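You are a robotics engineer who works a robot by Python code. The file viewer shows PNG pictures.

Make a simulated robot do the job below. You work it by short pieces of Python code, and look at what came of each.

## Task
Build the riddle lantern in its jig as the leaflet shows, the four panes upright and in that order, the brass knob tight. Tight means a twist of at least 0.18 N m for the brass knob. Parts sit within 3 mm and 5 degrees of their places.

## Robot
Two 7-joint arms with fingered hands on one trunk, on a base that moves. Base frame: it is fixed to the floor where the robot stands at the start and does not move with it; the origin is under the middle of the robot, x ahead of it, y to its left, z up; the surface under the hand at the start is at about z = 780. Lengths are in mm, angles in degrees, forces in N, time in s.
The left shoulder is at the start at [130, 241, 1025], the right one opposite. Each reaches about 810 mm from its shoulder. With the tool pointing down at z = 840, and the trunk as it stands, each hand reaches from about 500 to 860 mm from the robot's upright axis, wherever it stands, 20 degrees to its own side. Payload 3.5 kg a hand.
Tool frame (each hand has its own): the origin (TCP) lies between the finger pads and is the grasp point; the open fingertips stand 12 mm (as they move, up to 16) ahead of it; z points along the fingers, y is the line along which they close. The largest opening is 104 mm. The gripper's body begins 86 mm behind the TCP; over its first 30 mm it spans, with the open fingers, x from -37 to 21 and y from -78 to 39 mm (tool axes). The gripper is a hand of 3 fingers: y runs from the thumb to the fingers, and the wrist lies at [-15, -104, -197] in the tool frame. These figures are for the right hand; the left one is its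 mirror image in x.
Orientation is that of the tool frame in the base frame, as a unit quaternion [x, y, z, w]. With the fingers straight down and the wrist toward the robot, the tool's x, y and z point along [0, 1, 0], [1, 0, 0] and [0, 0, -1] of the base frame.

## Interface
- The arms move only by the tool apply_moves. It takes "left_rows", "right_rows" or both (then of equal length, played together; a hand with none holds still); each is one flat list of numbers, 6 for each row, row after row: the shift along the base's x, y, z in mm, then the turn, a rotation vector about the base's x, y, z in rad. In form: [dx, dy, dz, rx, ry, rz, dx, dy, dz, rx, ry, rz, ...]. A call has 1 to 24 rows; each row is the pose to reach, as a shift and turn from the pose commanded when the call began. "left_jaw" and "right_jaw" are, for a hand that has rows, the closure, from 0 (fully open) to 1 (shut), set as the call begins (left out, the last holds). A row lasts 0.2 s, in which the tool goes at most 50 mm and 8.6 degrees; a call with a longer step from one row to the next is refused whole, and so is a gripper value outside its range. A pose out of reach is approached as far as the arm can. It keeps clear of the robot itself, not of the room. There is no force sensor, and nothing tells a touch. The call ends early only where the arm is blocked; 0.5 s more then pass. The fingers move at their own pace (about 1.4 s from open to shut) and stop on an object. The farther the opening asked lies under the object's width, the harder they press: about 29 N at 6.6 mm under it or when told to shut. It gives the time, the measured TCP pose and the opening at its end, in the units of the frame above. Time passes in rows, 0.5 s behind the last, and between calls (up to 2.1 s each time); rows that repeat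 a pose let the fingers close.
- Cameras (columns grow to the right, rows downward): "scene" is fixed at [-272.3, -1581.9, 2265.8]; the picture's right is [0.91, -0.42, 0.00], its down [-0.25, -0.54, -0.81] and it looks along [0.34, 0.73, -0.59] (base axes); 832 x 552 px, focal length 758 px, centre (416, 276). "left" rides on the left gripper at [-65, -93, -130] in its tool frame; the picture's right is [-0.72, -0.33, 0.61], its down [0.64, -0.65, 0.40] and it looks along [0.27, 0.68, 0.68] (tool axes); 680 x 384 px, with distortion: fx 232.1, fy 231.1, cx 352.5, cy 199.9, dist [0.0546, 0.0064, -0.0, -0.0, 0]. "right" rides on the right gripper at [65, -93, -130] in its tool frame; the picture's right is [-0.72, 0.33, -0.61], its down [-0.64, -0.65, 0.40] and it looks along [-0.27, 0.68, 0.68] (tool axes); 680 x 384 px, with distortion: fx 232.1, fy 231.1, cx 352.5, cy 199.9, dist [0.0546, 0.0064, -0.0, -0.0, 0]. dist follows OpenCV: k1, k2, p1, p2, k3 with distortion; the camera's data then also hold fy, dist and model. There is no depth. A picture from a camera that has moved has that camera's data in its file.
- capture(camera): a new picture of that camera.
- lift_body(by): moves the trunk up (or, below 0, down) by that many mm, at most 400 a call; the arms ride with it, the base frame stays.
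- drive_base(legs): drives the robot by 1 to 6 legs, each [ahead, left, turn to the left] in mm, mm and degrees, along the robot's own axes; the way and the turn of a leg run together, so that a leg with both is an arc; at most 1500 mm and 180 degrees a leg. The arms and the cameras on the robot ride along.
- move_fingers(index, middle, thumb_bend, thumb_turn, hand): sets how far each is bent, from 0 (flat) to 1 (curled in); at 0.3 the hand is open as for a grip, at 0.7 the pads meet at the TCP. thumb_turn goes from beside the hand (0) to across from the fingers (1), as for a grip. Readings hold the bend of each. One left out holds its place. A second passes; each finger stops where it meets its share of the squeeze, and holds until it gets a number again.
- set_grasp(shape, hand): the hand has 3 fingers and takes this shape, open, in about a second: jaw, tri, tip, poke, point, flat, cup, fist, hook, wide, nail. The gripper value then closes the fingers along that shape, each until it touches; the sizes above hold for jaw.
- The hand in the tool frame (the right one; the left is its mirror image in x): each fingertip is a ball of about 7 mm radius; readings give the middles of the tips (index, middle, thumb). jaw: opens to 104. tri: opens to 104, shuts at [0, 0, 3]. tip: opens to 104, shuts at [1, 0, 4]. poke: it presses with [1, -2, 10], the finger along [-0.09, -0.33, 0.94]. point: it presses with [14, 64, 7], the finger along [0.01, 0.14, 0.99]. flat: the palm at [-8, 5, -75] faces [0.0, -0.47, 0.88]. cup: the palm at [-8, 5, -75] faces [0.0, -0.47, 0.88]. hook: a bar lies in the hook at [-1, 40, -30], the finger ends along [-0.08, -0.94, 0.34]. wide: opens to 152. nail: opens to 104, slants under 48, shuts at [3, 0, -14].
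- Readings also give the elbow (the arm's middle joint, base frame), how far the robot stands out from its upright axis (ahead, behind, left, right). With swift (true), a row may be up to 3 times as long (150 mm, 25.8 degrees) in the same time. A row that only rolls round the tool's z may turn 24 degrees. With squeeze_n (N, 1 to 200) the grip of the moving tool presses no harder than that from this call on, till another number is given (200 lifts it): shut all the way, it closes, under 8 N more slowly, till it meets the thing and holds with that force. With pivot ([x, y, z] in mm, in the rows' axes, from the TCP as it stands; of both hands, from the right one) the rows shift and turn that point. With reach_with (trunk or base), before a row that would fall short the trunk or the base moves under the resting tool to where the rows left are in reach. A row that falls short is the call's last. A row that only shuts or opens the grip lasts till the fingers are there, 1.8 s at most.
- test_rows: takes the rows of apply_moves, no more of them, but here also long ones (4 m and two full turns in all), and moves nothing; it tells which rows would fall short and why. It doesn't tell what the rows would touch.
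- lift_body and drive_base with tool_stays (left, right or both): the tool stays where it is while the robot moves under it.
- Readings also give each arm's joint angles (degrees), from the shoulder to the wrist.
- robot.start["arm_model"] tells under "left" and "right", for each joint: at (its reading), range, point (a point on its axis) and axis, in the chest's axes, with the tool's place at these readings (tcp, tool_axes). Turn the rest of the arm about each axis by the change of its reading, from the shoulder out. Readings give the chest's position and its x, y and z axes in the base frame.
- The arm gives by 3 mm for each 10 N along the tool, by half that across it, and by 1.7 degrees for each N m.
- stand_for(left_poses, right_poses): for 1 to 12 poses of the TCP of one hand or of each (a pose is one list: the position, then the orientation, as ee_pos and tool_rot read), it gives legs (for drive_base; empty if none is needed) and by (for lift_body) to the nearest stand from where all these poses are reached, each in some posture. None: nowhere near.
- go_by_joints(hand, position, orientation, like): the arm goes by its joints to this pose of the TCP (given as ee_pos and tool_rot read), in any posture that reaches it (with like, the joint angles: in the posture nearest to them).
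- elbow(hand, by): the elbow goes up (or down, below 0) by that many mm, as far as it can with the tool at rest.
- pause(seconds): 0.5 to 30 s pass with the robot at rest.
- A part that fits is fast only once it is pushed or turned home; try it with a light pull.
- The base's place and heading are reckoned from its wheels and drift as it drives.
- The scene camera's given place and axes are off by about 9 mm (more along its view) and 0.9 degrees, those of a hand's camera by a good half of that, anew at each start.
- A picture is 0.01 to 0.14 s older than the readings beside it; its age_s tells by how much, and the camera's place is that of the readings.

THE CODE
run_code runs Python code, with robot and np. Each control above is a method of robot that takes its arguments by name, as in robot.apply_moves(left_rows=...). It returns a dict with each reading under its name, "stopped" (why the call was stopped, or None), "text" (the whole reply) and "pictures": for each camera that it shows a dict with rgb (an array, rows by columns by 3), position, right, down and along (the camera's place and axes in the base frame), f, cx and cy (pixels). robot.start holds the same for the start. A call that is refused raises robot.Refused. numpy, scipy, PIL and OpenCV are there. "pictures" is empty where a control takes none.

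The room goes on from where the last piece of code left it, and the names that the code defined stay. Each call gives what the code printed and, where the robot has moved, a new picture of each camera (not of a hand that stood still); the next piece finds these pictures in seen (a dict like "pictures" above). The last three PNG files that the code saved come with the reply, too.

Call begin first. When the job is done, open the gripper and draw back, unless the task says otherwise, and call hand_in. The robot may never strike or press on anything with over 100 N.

Request:
begin()

```text
The code runs in /workdir/runs/start0.
clock: 0.0
left_ee_pos: [413.4, 202.3, 1100.8]
left_tool_rot: [0.707, 0.707, 0.0, 0.0]
left_finger_gap: 104.0
left_shape: jaw
left_bend: [0.3, 0.3, 0.3, 0.97]
left_fingertips: [[-6.5, 57.6, 3.0], [11.1, 59.2, 4.3], [0.0, -58.8, 2.5]]
left_joint angles: [137.6, 48.8, -57.5, 123.1, 101.3, -115.2, 75.4]
left_elbow: [312.3, 452.6, 1147.2]
right_ee_pos: [530.0, -201.9, 1133.7]
right_tool_rot: [0.707, 0.707, 0.0, 0.0]
right_finger_gap: 103.5
right_shape: jaw
right_bend: [0.3, 0.3, 0.3, 0.97]
right_fingertips: [[5.6, 57.6, 3.3], [-11.2, 59.4, 3.7], [0.1, -59.2, 3.1]]
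right_joint angles: [130.6, 37.6, -56.8, 97.3, 80.9, -115.2, 54.3]
right_elbow: [359.6, -406.2, 1138.8]
trunk travel left (down, up): [-125.0, 629.0]
robot x, y, heading: [-3.6, -0.3, 0.2]
stands out: [606.0, 240.0, 524.0, 482.0]
chest position: [110.6, -0.9, 1031.9]
chest axes: [[0.9513, 0.0, -0.3082], [0.0, 1.0, 0.0], [0.3082, 0.0, 0.9513]]
at 0 s; pictures: scene, right, left
```

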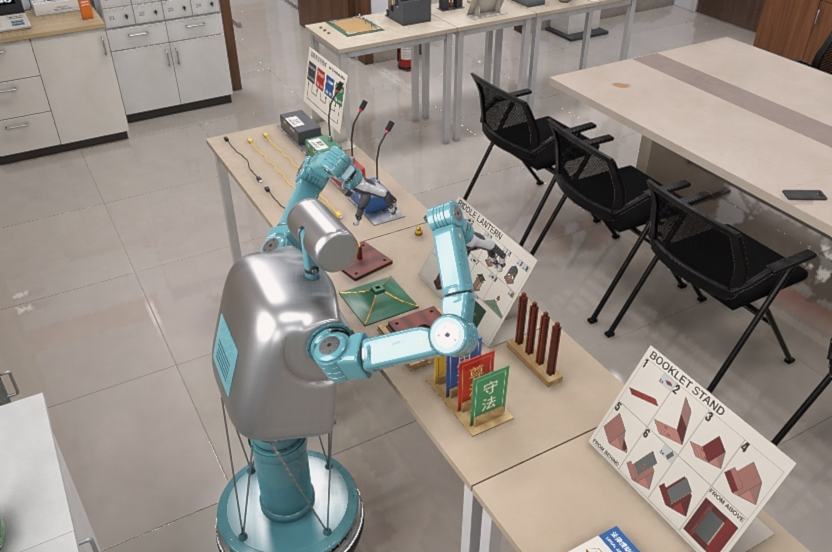

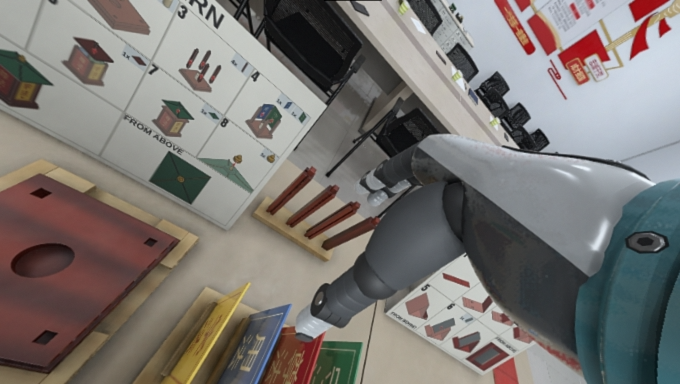

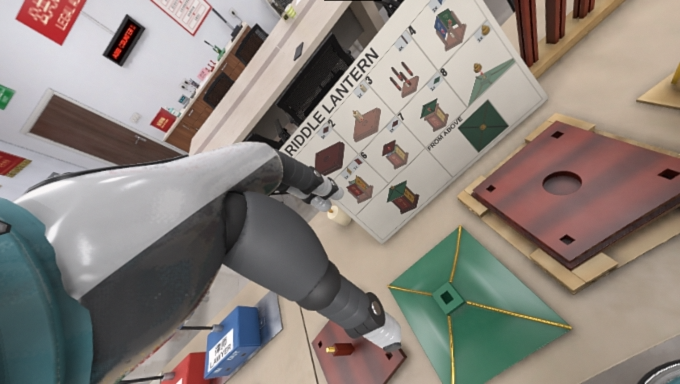

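```python
import json, os
print({k:(v if k not in('pictures','text') else None) for k,v in robot.start.items()})
for k,p in robot.start['pictures'].items():
    print(k,{a:(b if a!='rgb' else b.shape) for a,b in p.items()})
from PIL import Image
im=Image.fromarray(robot.start['pictures']['scene']['rgb'])
im.crop((290,170,620,450)).resize((1320,1120),Image.LANCZOS).save('a.png')
print(os.listdir('.'))
```

```text
{'stopped': None, 'text': None, 'clock': 0.0, 'left_ee_pos': [413.4, 202.3, 1100.8], 'left_tool_rot': [0.707, 0.707, 0.0, 0.0], 'left_finger_gap': 104.0, 'left_shape': 'jaw', 'left_bend': [0.3, 0.3, 0.3, 0.97], 'left_fingertips': [[-6.5, 57.6, 3.0], [11.1, 59.2, 4.3], [0.0, -58.8, 2.5]], 'left_joint angles': [137.6, 48.8, -57.5, 123.1, 101.3, -115.2, 75.4], 'left_elbow': [312.3, 452.6, 1147.2], 'right_ee_pos': [530.0, -201.9, 1133.7], 'right_tool_rot': [0.707, 0.707, 0.0, 0.0], 'right_finger_gap': 103.5, 'right_shape': 'jaw', 'right_bend': [0.3, 0.3, 0.3, 0.97], 'right_fingertips': [[5.6, 57.6, 3.3], [-11.2, 59.4, 3.7], [0.1, -59.2, 3.1]], 'right_joint angles': [130.6, 37.6, -56.8, 97.3, 80.9, -115.2, 54.3], 'right_elbow': [359.6, -406.2, 1138.8], 'trunk travel left (down, up)': [-125.0, 629.0], 'robot x, y, heading': [-3.6, -0.3, 0.2], 'stands out': [606.0, 240.0, 524.0, 482.0], 'chest position': [110.6, -0.9, 1031.9], 'chest axes': [[0.9513, 0.0, -0.3082], [0.0, 1.0, 0.0], [0.3082, 0.0, 0.9513]], 'pictures': None, 'arm_model': {'left': {'at': [137.64, 48.84, -57.46, 123.11, 101.3, -115.17, 75.42], 'range': [[-66.0, 170.0], [-23.0, 147.0], [-147.0, 147.0], [2.0, 144.0], [-164.0, 164.0], [-115.0, 115.0], [-172.0, 172.0]], 'point': [[20.0, 173.5, 0.0], [20.0, 240.5, 0.0], [60.1, 308.6, 44.0], [154.6, 451.6, 170.6], [146.4, 383.0, 233.7], [105.4, 217.2, 315.3], [150.4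, 217.2, 283.7]], 'axis': [[0.0, -1.0, 0.0], [-0.7389, 0.0, 0.6738], [-0.4435, -0.7529, -0.4864], [0.8958, -0.354, -0.2688], [0.2169, 0.876, -0.4308], [-0.556, -0.2518, -0.7921], [-0.8184, -0.0002, 0.5746]], 'slides': [False, False, False, False, False, False, False], 'tcp': [265.5, 202.1, 159.7], 'tool_axes': [[-0.0003, 1.0, 0.0], [0.9514, 0.0003, 0.3078], [0.3078, 0.0001, -0.9514]]}, 'right': {'at': [130.58, 37.62, -56.85, 97.32, 80.88, -115.16, 54.33], 'range': [[-66.0, 170.0], [-23.0, 147.0], [-147.0, 147.0], [2.0, 144.0], [-164.0, 164.0], [-115.0, 115.0], [-172.0, 172.0]], 'point': [[20.0, -173.5, 0.0], [20.0, -240.5, 0.0], [74.4, -295.8, 46.6], [202.4, -405.6, 176.9], [215.7, -355.0, 254.5], [207.3, -215.8, 382.5], [252.3, -215.8, 350.9]], 'axis': [[0.0, -1.0, 0.0], [0.6505, 0.0, -0.7595], [0.6016, -0.6104, 0.5152], [-0.7982, -0.4332, 0.4187], [-0.0445, 0.7355, 0.6761], [0.4667, -0.5831, 0.665], [0.8184, -0.0004, -0.5747]], 'slides': [False, False, False, False, False, False, False], 'tcp': [367.3, -200.8, 227.0], 'tool_axes': [[0.0003, 1.0, -0.0003], [0.9515, -0.0002, 0.3077], [0.3077, -0.0003, -0.9515]]}}}
scene {'position': array([ -272.3, -1581.9,  2265.8]), 'right': array([ 0.9073, -0.4205,  0.    ]), 'down': array([-0.2492, -0.5376, -0.8056]), 'along': array([ 0.3387,  0.7309, -0.5925]), 'f': 758.3, 'cx': 416.0, 'cy': 276.0, 'age_s': 0.094, 'rgb': (552, 832, 3)}
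right {'position': array([ 437.1, -136.2, 1263. ]), 'right': array([ 0.3266, -0.7198,  0.6125]), 'down': array([-0.6536, -0.6402, -0.4038]), 'along': array([ 0.6828, -0.2684, -0.6795]), 'f': 232.1, 'cx': 352.5, 'cy': 199.9, 'fy': 231.1, 'dist': array([ 0.0546,  0.0064, -0.    , -0.    ,  0.    ]), 'model': 'radial', 'age_s': 0.044, 'rgb': (384, 680, 3)}
left {'position': array([ 320.9,  136.8, 1230.6]), 'right': array([-0.3253, -0.7192, -0.614 ]), 'down': array([-0.6533,  0.6404, -0.404 ]), 'along': array([ 0.6837,  0.2696, -0.6781]), 'f': 232.1, 'cx': 352.5, 'cy': 199.9, 'fy': 231.1, 'dist': array([ 0.0546,  0.0064, -0.    , -0.    ,  0.    ]), 'model': 'radial', 'age_s': 0.047, 'rgb': (384, 680, 3)}
['now.json', '.link', '.new', 'a.png', '.mark', '.shown', 'printed.txt', 'pics']
at 0 s; pictures: a.png
```

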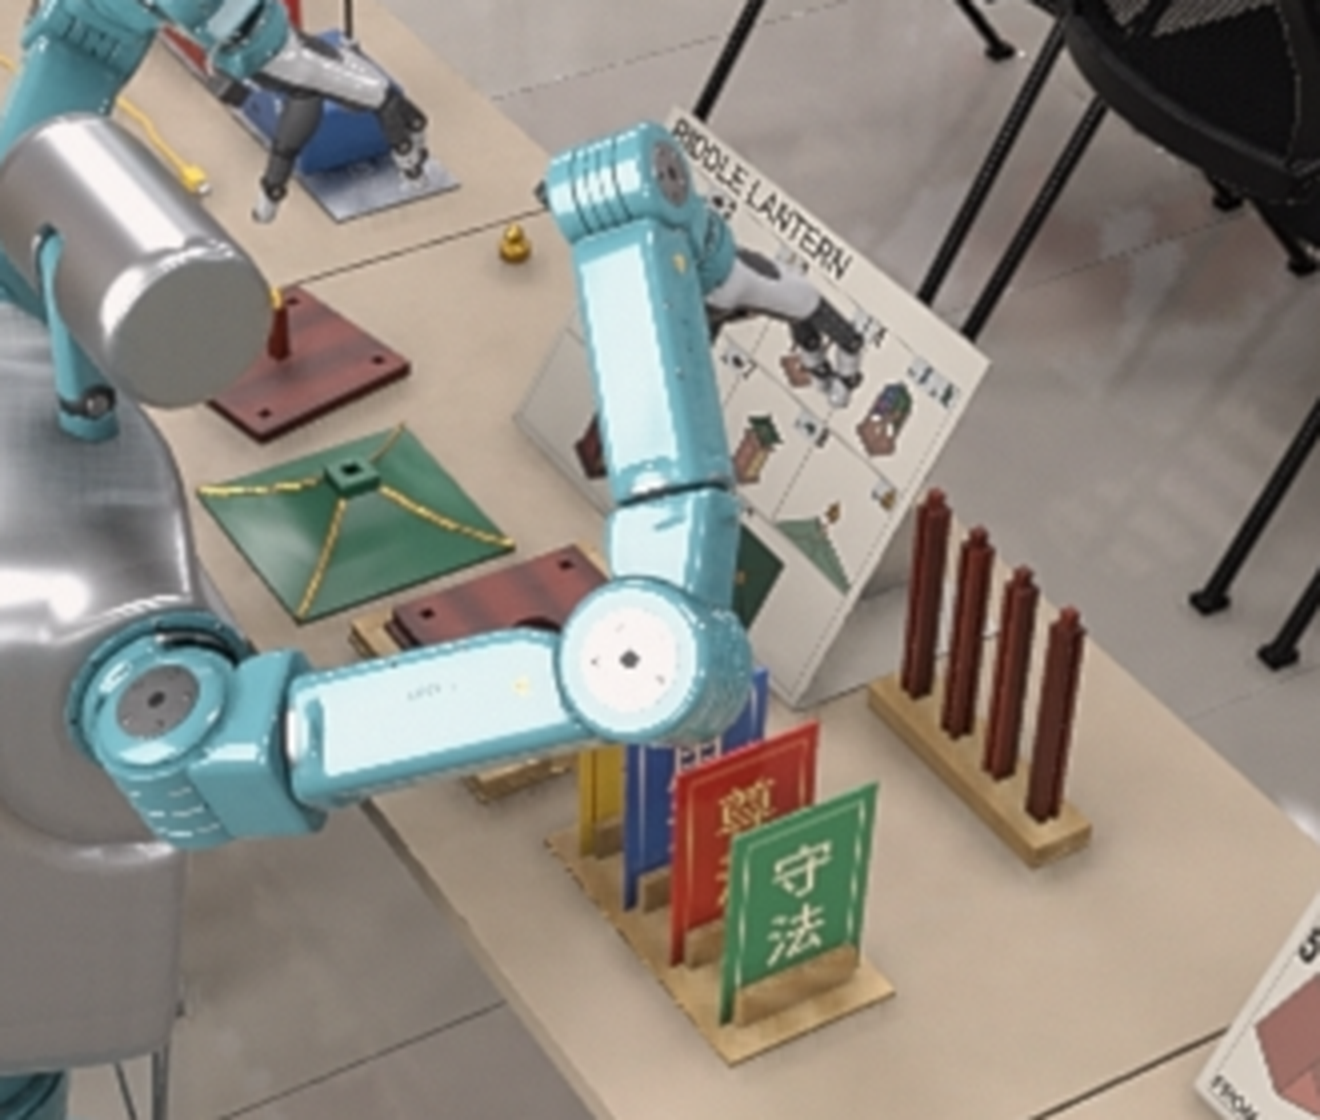

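```python
import cv2, pickle
from scipy.spatial.transform import Rotation as Rot
from PIL import Image, ImageDraw
np.set_printoptions(precision=2,suppress=True,linewidth=160)
def Kof(p): return np.array([[p['f'],0,p['cx']],[0,p.get('fy',p['f']),p['cy']],[0,0,1.]])
def Dof(p): return np.array(p.get('dist',np.zeros(5)),float)
def Rc(p): return np.array([p['right'],p['down'],p['along']]).T
def ray(p,u,v):
    x=cv2.undistortPointsIter(np.array([[[u,v]]],float),Kof(p),Dof(p),None,None,(3,100,1e-9))[0,0]
    d=Rc(p)@np.array([x[0],x[1],1.]); return np.array(p['position'],float),d/np.linalg.norm(d)
def onz(p,u,v,z):
    o,d=ray(p,u,v); return o+d*(z-o[2])/d[2]
def proj(p,X):
    X=np.atleast_2d(np.array(X,float)); c=(X-p['position'])@Rc(p)
    x=c[:,0]/c[:,2]; y=c[:,1]/c[:,2]; r2=x*x+y*y; D=Dof(p); s=1+D[0]*r2+D[1]*r2*r2
    return np.stack([p['f']*x*s+p['cx'],p.get('fy',p['f'])*y*s+p['cy']],1)
def tri(obs):
    A=np.zeros((3,3));b=np.zeros(3);rs=[]
    for p,u,v in obs:
        o,d=ray(p,u,v);M=np.eye(3)-np.outer(d,d);A+=M;b+=M@o;rs.append((o,M))
    X=np.linalg.solve(A,b); return X,np.array([np.linalg.norm(M@(X-o)) for o,M in rs])
def crop(p,box,s=4,name='a.png',grid=True):
    im=Image.fromarray(p['rgb']).crop(box); im=im.resize((im.width*s,im.height*s),Image.BICUBIC)
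    if grid:
        d=ImageDraw.Draw(im); st=20 if s<6 else 10
        for x in range((box[0]//st+1)*st,box[2],st):
            X=(x-box[0]+.5)*s; d.line([(X,0),(X,8)],fill=(255,255,0)); d.text((X+2,8),str(x),fill=(255,255,0))
        for y in range((box[1]//st+1)*st,box[3],st):
            Y=(y-box[1]+.5)*s; d.line([(0,Y),(8,Y)],fill=(255,255,0)); d.text((10,Y-4),str(y),fill=(255,255,0))
    im.save(name); return im
S0=robot.start['pictures']
sc=S0['scene'];R0=S0['right'];L0=S0['left']
for n,uv in dict(knob=(418.5,234),roofA=(339,293),roofB=(391,276),roofC=(418,306),roofD=(365,325),lfA=(418,274),lfB=(489,346),postrack=(507,344),postrack2=(549,386),rack1=(426,381),rack2=(473,435),rack3=(513,418),top1=(341,271),top2=(356,280),top3=(393,262)).items():
    print(n,onz(sc,*uv,780))
print('left');
for n,uv in dict(lfA=(383,242),lfB=(548,98),roof1=(390,287),roof2=(461,226),roof3=(571,327),b1=(472,189),b2=(557,121),b3=(572,263),hole=(562,182),knob=(338,215)).items(): print(n,onz(L0,*uv,780))
print('right')
for n,uv in dict(lfB=(226,230),b1=(40,176),b2=(181,240),b3=(48,368),hole=(42,260)).items(): print(n,onz(R0,*uv,780))
print(tri([(L0,562,182),(R0,42,260)]))
print(tri([(L0,548,98),(R0,226,230),(sc,489,346)]))
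print(tri([(R0,328,105),(sc,537,260)]))
crop(L0,(270,0,560,250),5,'a.png');crop(R0,(0,0,340,240),4,'b.png')
```

```text
knob [691.77 477.22 780.  ]
roofA [314.13 271.33 780.  ]
roofB [502.04 285.73 780.  ]
roofC [515.93 104.15 780.  ]
roofD [330.67  88.05 780.  ]
lfA [587.78 258.34 780.  ]
lfB [ 625.69 -154.19  780.  ]
postrack [ 678.16 -168.77  780.  ]
postrack2 [ 694.73 -368.81  780.  ]
rack1 [ 394.91 -208.23  780.  ]
rack2 [ 419.75 -437.29  780.  ]
rack3 [ 543.39 -429.73  780.  ]
top1 [361.83 381.75 780.  ]
top2 [388.99 313.69 780.  ]
top3 [539.97 356.49 780.  ]
left
lfA [603.83 294.78 780.  ]
lfB [ 634.62 -122.85  780.  ]
roof1 [509.27 328.08 780.  ]
roof2 [527.12 140.84 780.  ]
roof3 [339.3  125.58 780.  ]
b1 [575.69  78.73 780.  ]
b2 [585.14 -93.59 780.  ]
b3 [395.85  65.75 780.  ]
hole [493.34 -15.85 780.  ]
knob [768.25 377.84 780.  ]
right
lfB [ 630.46 -120.1   780.  ]
b1 [556.27  97.89 780.  ]
b2 [575.08 -79.38 780.  ]
b3 [400.71 -89.82 780.  ]
hole [478.59   8.72 780.  ]
(array([476.47,  -2.69, 820.36]), array([1.48, 1.48]))
(array([ 641.36, -127.29,  760.04]), array([7.48, 8.34, 5.69]))
(array([ 793.47, -113.19, 1025.43]), array([10.59, 10.59]))
at 0 s; pictures: a.png, b.png
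```

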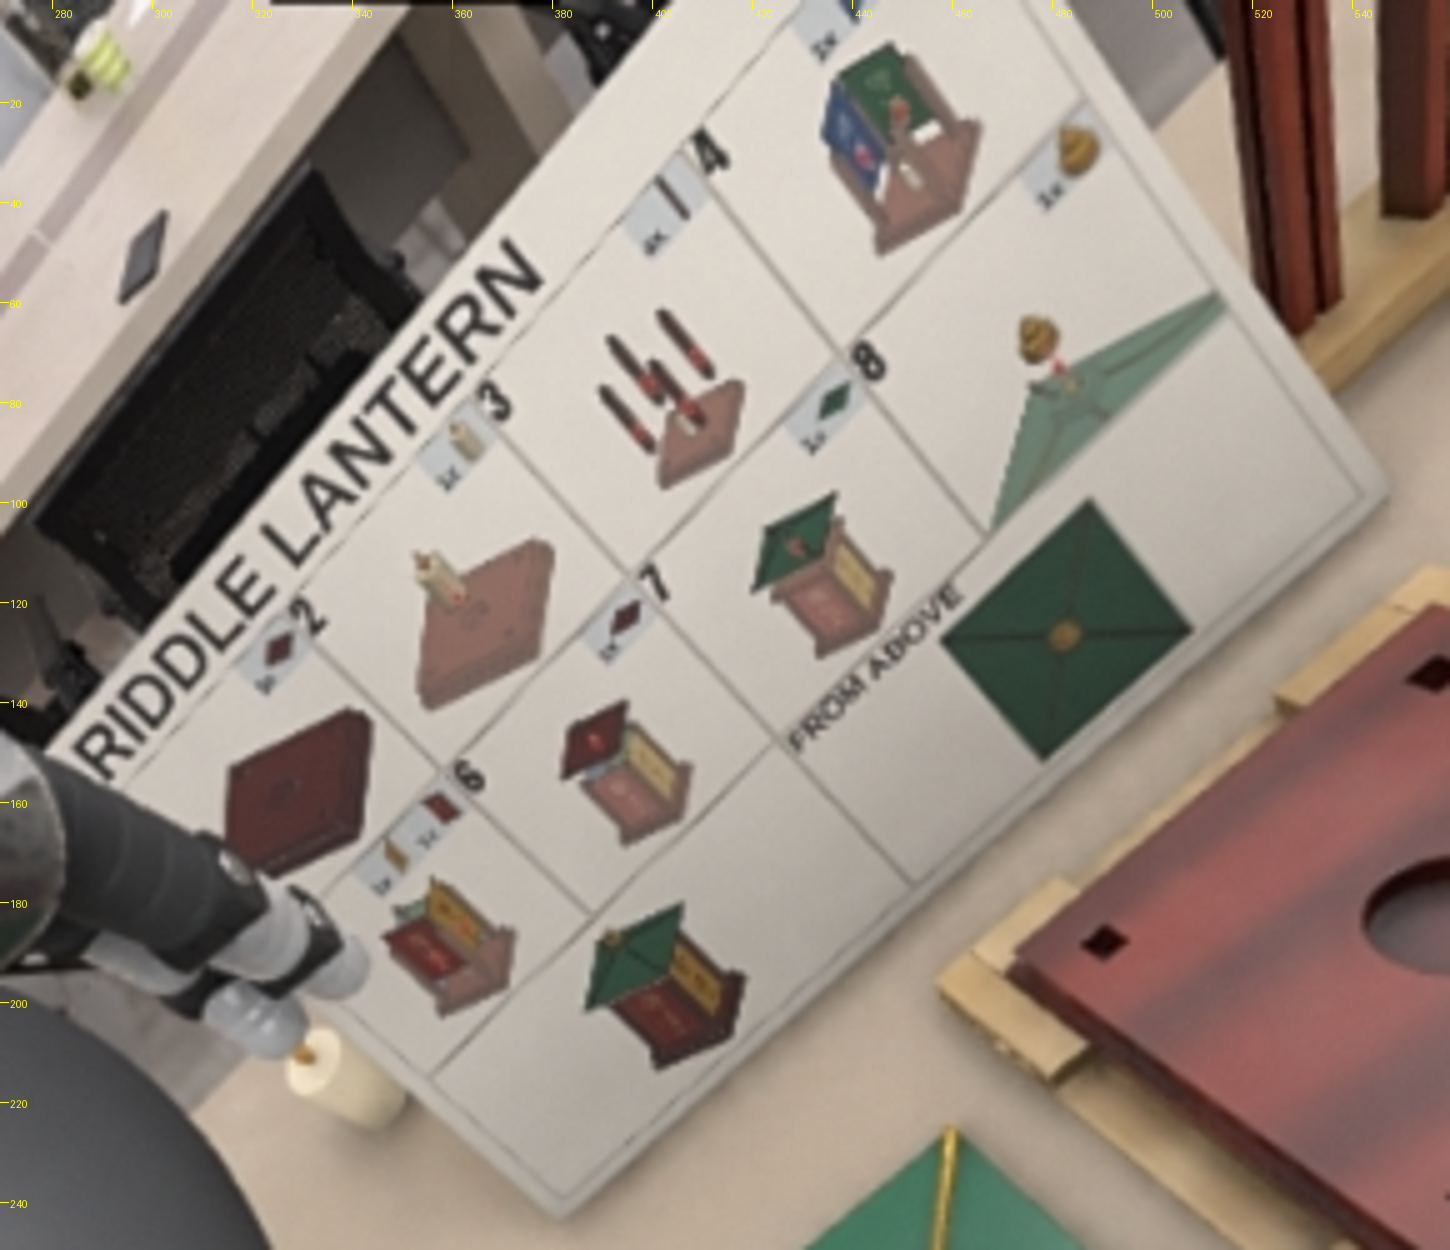

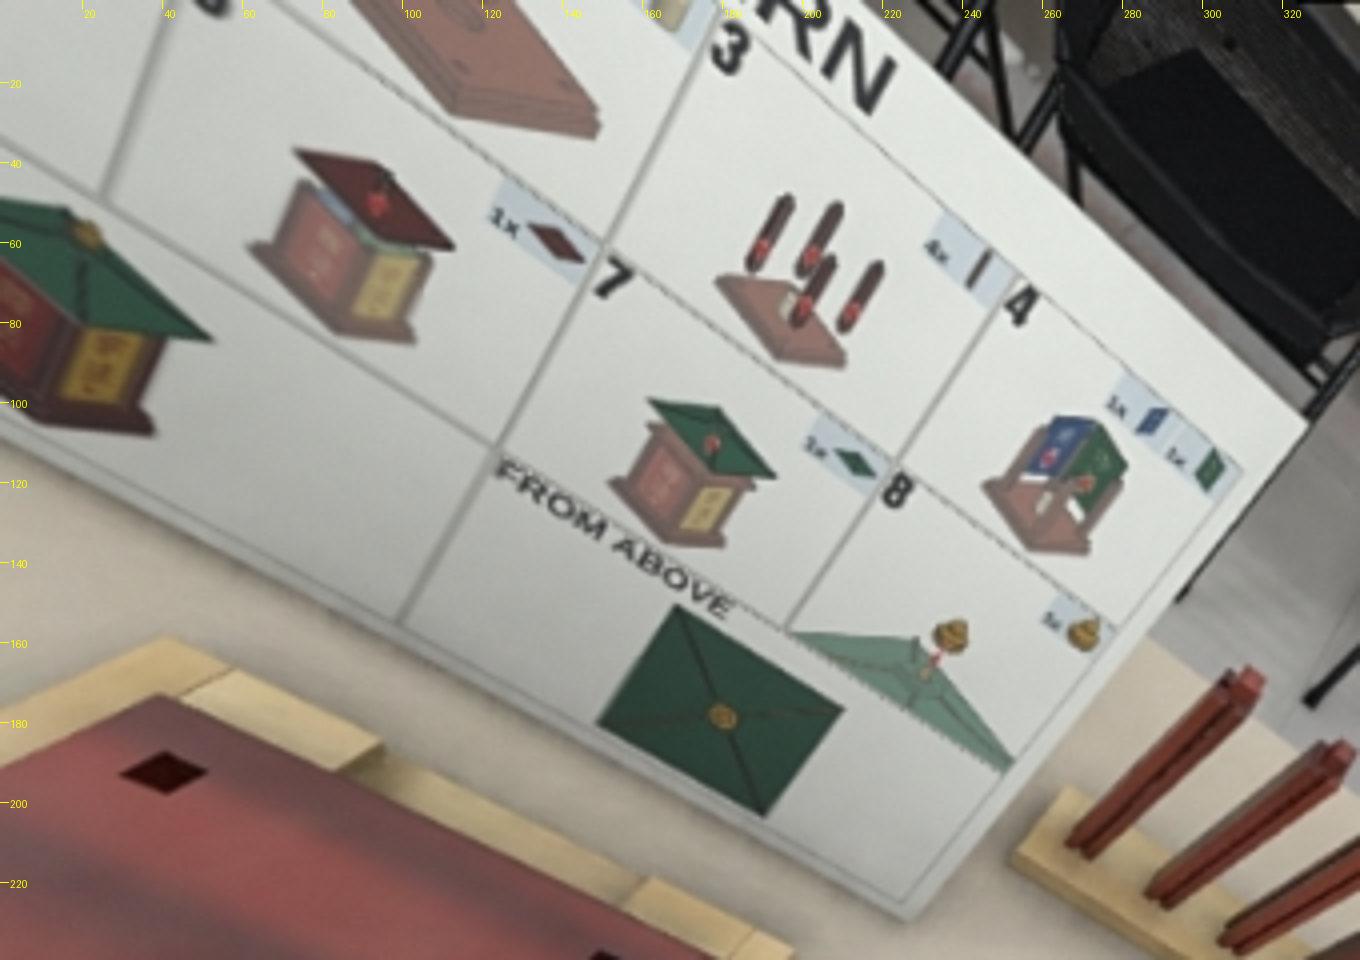

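```python
last=dict(robot.start)
RD=np.array([[0,1,0],[1,0,0],[0,0,-1.]]).T   # columns: tool x,y,z
def Rz(a): return Rot.from_euler('z',a,degrees=True).as_matrix()
def Ry(a): return Rot.from_euler('y',a,degrees=True).as_matrix()
def Rx(a): return Rot.from_euler('x',a,degrees=True).as_matrix()
def meas(h,r=None):
    r=r or last
    return np.array(r[h+'_ee_pos'],float),Rot.from_quat(r[h+'_tool_rot']).as_matrix()
cmd={h:meas(h) for h in('left','right')}
def resync(h=None):
    for k in ([h] if h else ['left','right']): cmd[k]=meas(k)
def upd(r):
    global last
    last={**last,**r}
    if r.get('stopped'): print('STOPPED:',r['stopped'])
    return r
def rowsfor(h,poses):
    p0,R0_=cmd[h]; out=[]
    for p,R in poses:
        out+=list(map(float,p-p0))+list(map(float,Rot.from_matrix(R@R0_.T).as_rotvec()))
    return out
def interp(a,b,v=40,w=7):
    rv=Rot.from_matrix(b[1]@a[1].T).as_rotvec()
    n=max(1,int(np.ceil(max(np.linalg.norm(b[0]-a[0])/v,np.degrees(np.linalg.norm(rv))/w)-1e-9)))
    return [(a[0]+(b[0]-a[0])*i/n,Rot.from_rotvec(rv*i/n).as_matrix()@a[1]) for i in range(1,n+1)]
def play(h,poses,jaw=None,**kw):
    r=None
    for i in range(0,len(poses),24):
        ch=poses[i:i+24]; a={h+'_rows':rowsfor(h,ch)}
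        if jaw is not None and i==0: a[h+'_jaw']=float(jaw)
        r=upd(robot.apply_moves(**a,**kw))
        if r.get('stopped'):
            print(r['text'][-600:]); resync(h); return r
        cmd[h]=(np.array(ch[-1][0],float),np.array(ch[-1][1]))
    return r
def go(h,p=None,R=None,v=40,w=7,jaw=None,hold=0,**kw):
    a=cmd[h]; b=(a[0] if p is None else np.array(p,float),a[1] if R is None else R)
    return play(h,interp(a,b,v,w)+[b]*hold,jaw,**kw)
def by(h,d,**kw): return go(h,cmd[h][0]+np.array(d,float),**kw)
def st(h):
    p,R=meas(h); e=np.degrees(Rot.from_matrix(R@cmd[h][1].T).as_rotvec())
    print(h,'pos',p,'err',p-cmd[h][0],'roterr',e,'gap',last[h+'_finger_gap'],'j',last[h+'_joint angles'],'t',last['clock'])
def test(h,*poses):
    P=[(np.array(p,float),R) for p,R in poses]
    r=robot.test_rows(**{h+'_rows':rowsfor(h,P)}); print(r['text']); return r
def cap(c):
    r=robot.capture(camera=c); p=r['pictures'][c]
    if c!='scene':
        rr={**last,**r}; p['tcp'],p['R']=meas(c,rr); p['tips']=rr[c+'_fingertips']
    return p
r=test('left',((560,170,1000),RD),((600,170,980),RD))
r=test('right',((600,-100,1000),RD))
print(r.keys())
```

```text
every row is in reach
left fingertips at the last pose, as now bent (base frame): [[657.0, 164.0, 977.0], [658.0, 181.0, 976.0], [540.0, 170.0, 978.0]]
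every row is in reach
right fingertips at the last pose, as now bent (base frame): [[658.0, -93.0, 997.0], [659.0, -110.0, 996.0], [541.0, -99.0, 998.0]]
dict_keys(['stopped', 'text', 'every row is in reach', 'right fingertips at the last pose, as now bent (base frame)', 'pictures'])
at 0 s; pictures: scene
```

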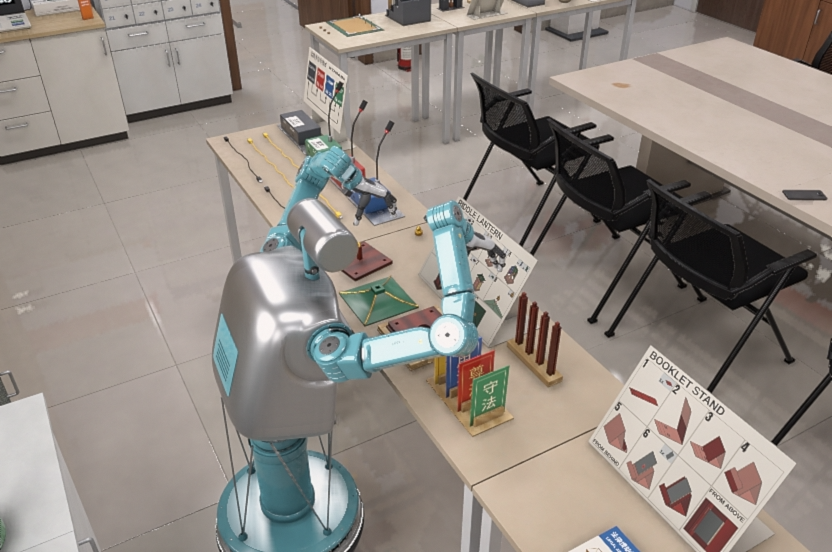

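```python
P={}
go('left',(590,290,960)); st('left'); P['l1']=cap('left')
go('left',(590,170,960)); st('left'); P['l2']=cap('left')
go('left',(590,70,960)); st('left'); P['l3']=cap('left')
for k,n in zip(['l1','l2','l3'],'abc'): crop(P[k],(240,0,680,384),3,n+'.png')
```

```text
left pos [587.6 293.2 959.1] err [-2.4  3.2 -0.9] roterr [-0.08  0.08  0.  ] gap 104.0 j [118.3, 61.4, -77.2, 109.1, 74.7, -84.0, 47.1] t 1.9
left pos [587.8 169.6 958.7] err [-2.2 -0.4 -1.3] roterr [ 0.08 -0.08  0.16] gap 104.0 j [118.4, 42.6, -77.1, 109.8, 70.0, -91.3, 64.7] t 3.0
left pos [586.   69.  960.1] err [-4.  -1.   0.1] roterr [0.   0.   0.16] gap 104.0 j [120.1, 25.3, -79.0, 102.6, 68.0, -94.7, 74.3] t 4.1
at 4 s; pictures: scene, left, a.png, b.png, c.png
```

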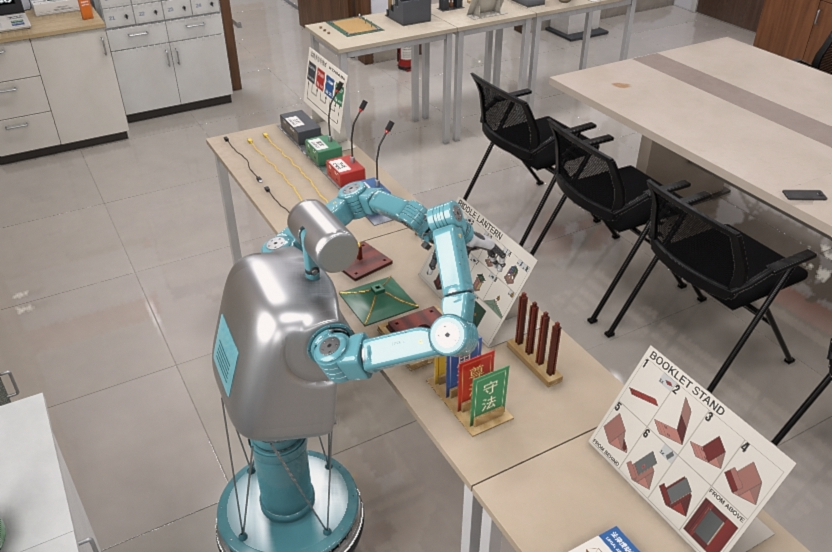

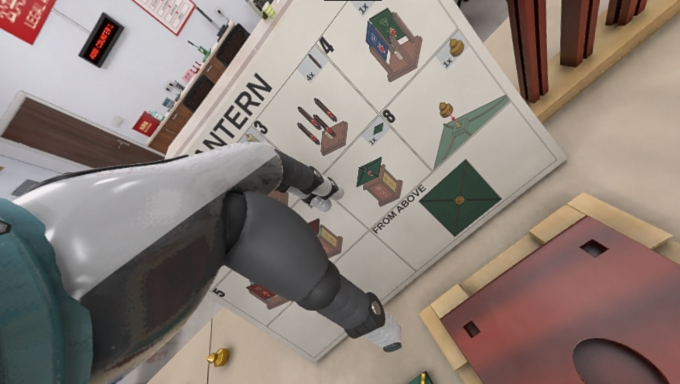

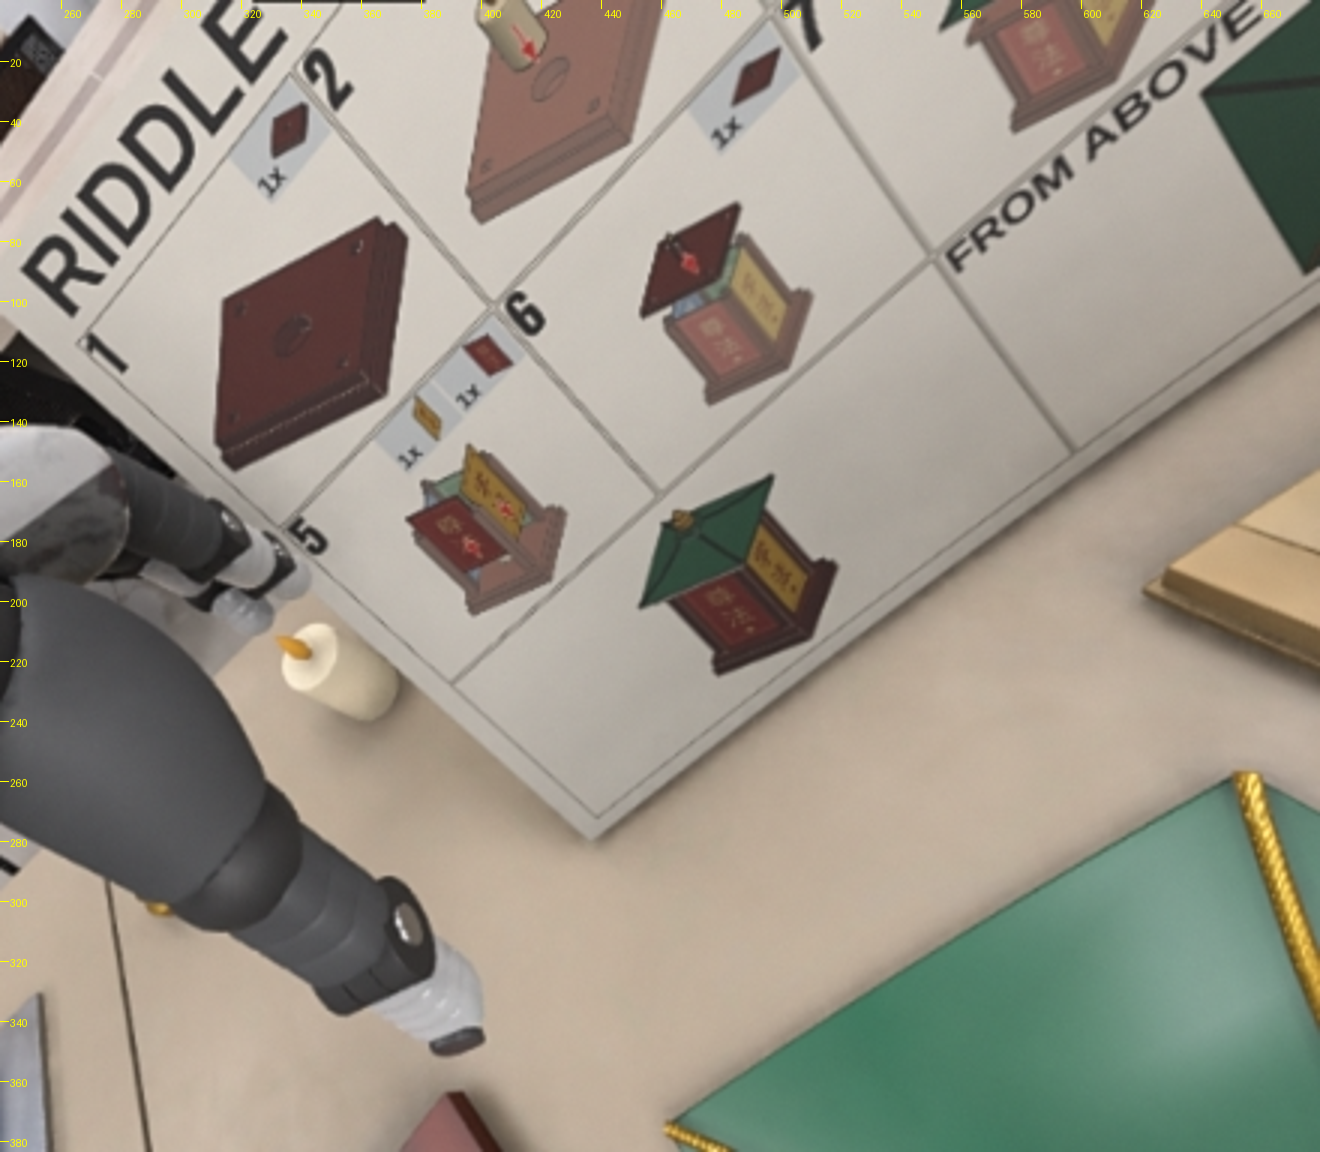

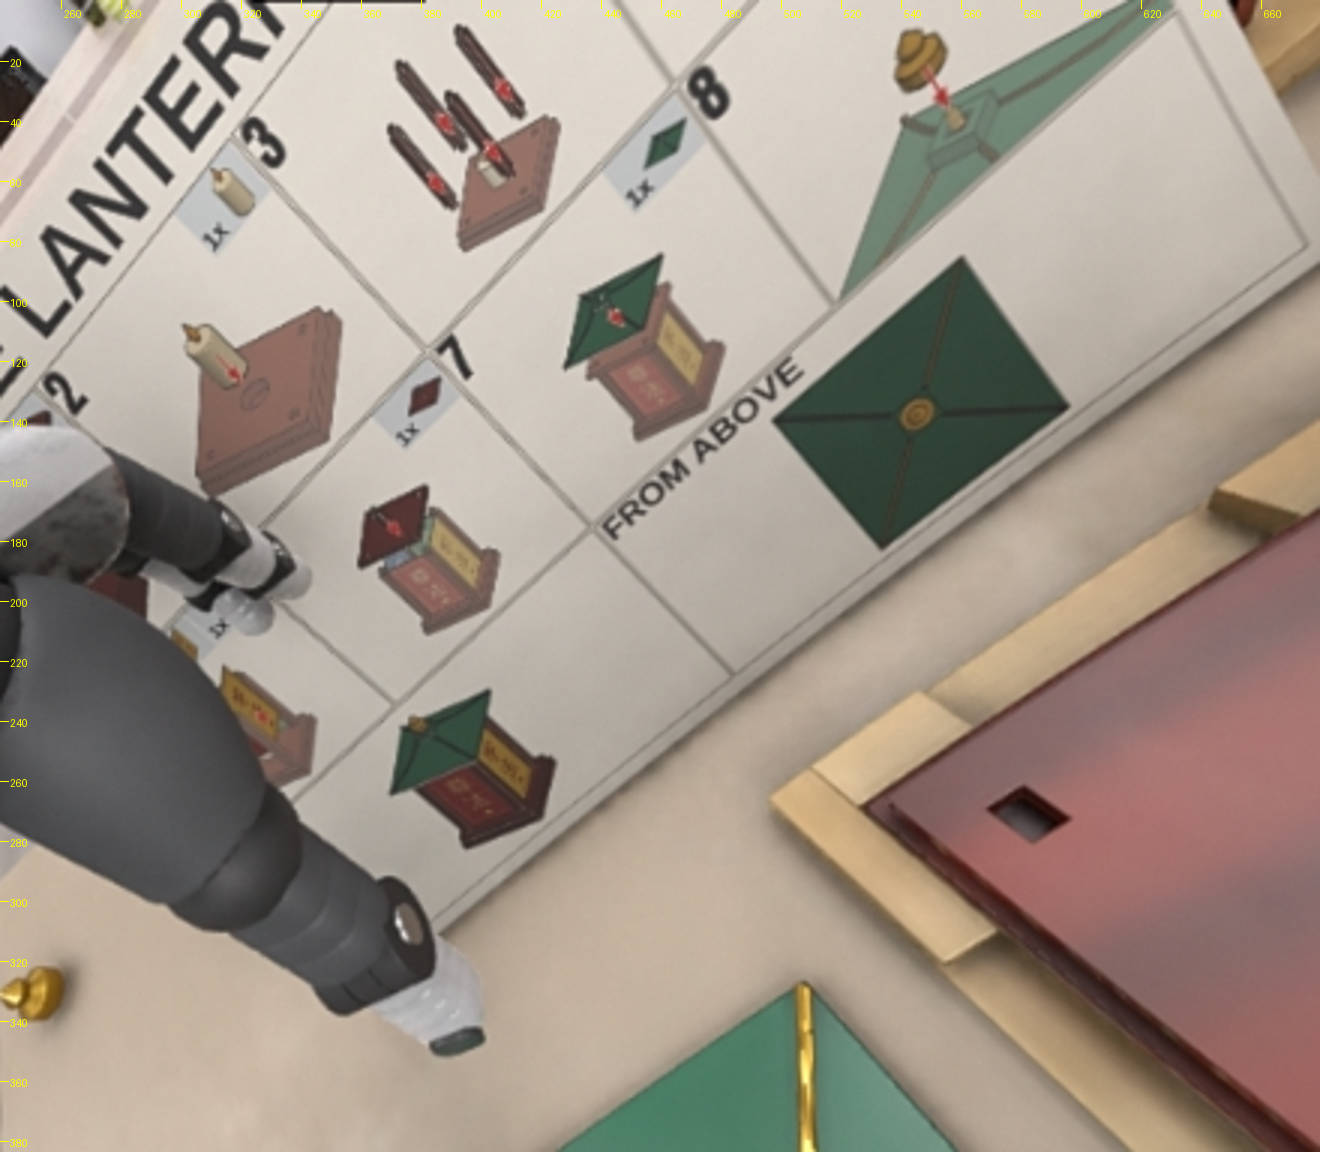

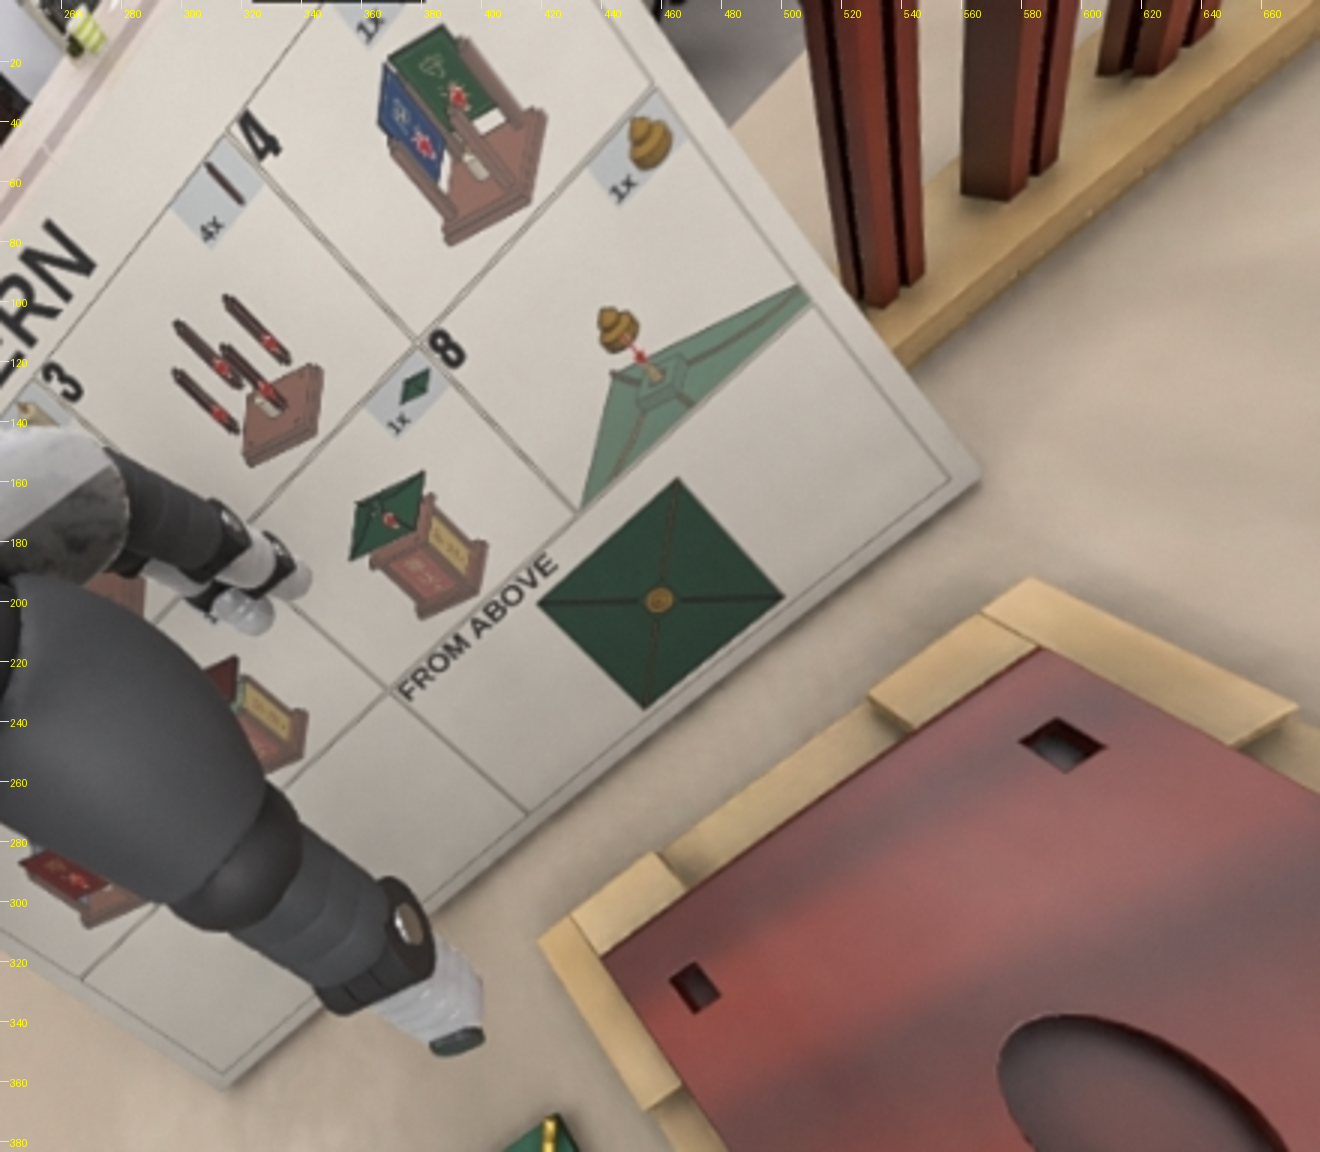

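```python
upd(robot.pause(seconds=1)); st('left')
l1,l2,l3=P['l1'],P['l2'],P['l3']
A,e=tri([(l1,437,279),(l3,315,362),(L0,392,243)]);print(A,e)
A,e=tri([(l1,437,279),(l3,315,362)]);print(A,e)
B,e=tri([(l3,566,159),(L0,547.5,98),(R0,226,230)]);print(B,e)
C,e=tri([(l2,317,44),(l3,263,128),(L0,366,79)]);print(C,e)
C2,e=tri([(l1,337,24),(l2,252,129),(L0,330,123)]);print(C2,e)
def rect(p,O,ex,ey,x0,x1,y0,y1,s=3):
    xs=np.arange(x0,x1,1/s);ys=np.arange(y0,y1,1/s)
    X,Y=np.meshgrid(xs,ys);W=np.array(O)+X[...,None]*np.array(ex)+Y[...,None]*np.array(ey)
    W=W.reshape(-1,3);uv=proj(p,W).astype(np.float32)
    dep=(W-p['position'])@p['along']; uv[dep<1]=-10
    uv=uv.reshape(*X.shape,2)
    return cv2.remap(p['rgb'],uv[...,0],uv[...,1],cv2.INTER_CUBIC)
ex=(B-A);ex/=np.linalg.norm(ex);up=(C-A);up-=ex*(up@ex);up/=np.linalg.norm(up);print(ex,up)
LF=(A,ex,up)
for k,n in zip(['l1','l2','l3'],'abc'): Image.fromarray(rect(P[k],A,ex,-up,-10,430,-310,10,3)).save(n+'.png')
```

```text
left pos [586.1  68.9 959.9] err [-3.9 -1.1 -0.1] roterr [0. 0. 0.] gap 104.0 j [120.1, 25.4, -79.0, 102.8, 68.0, -94.6, 74.3] t 5.1
[591.64 285.81 788.2 ] [ 7.22  5.81 12.54]
[595.49 292.82 787.86] [0.52 0.52]
[ 629.03 -119.89  786.74] [1.   1.96 1.25]
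[ 753.79   93.12 1012.85] [4.99 4.51 0.51]
[ 730.89  193.87 1019.81] [1.99 1.63 2.91]
[ 0.08 -1.   -0.  ] [0.53 0.04 0.85]
at 5 s; pictures: scene, a.png, b.png, c.png
```

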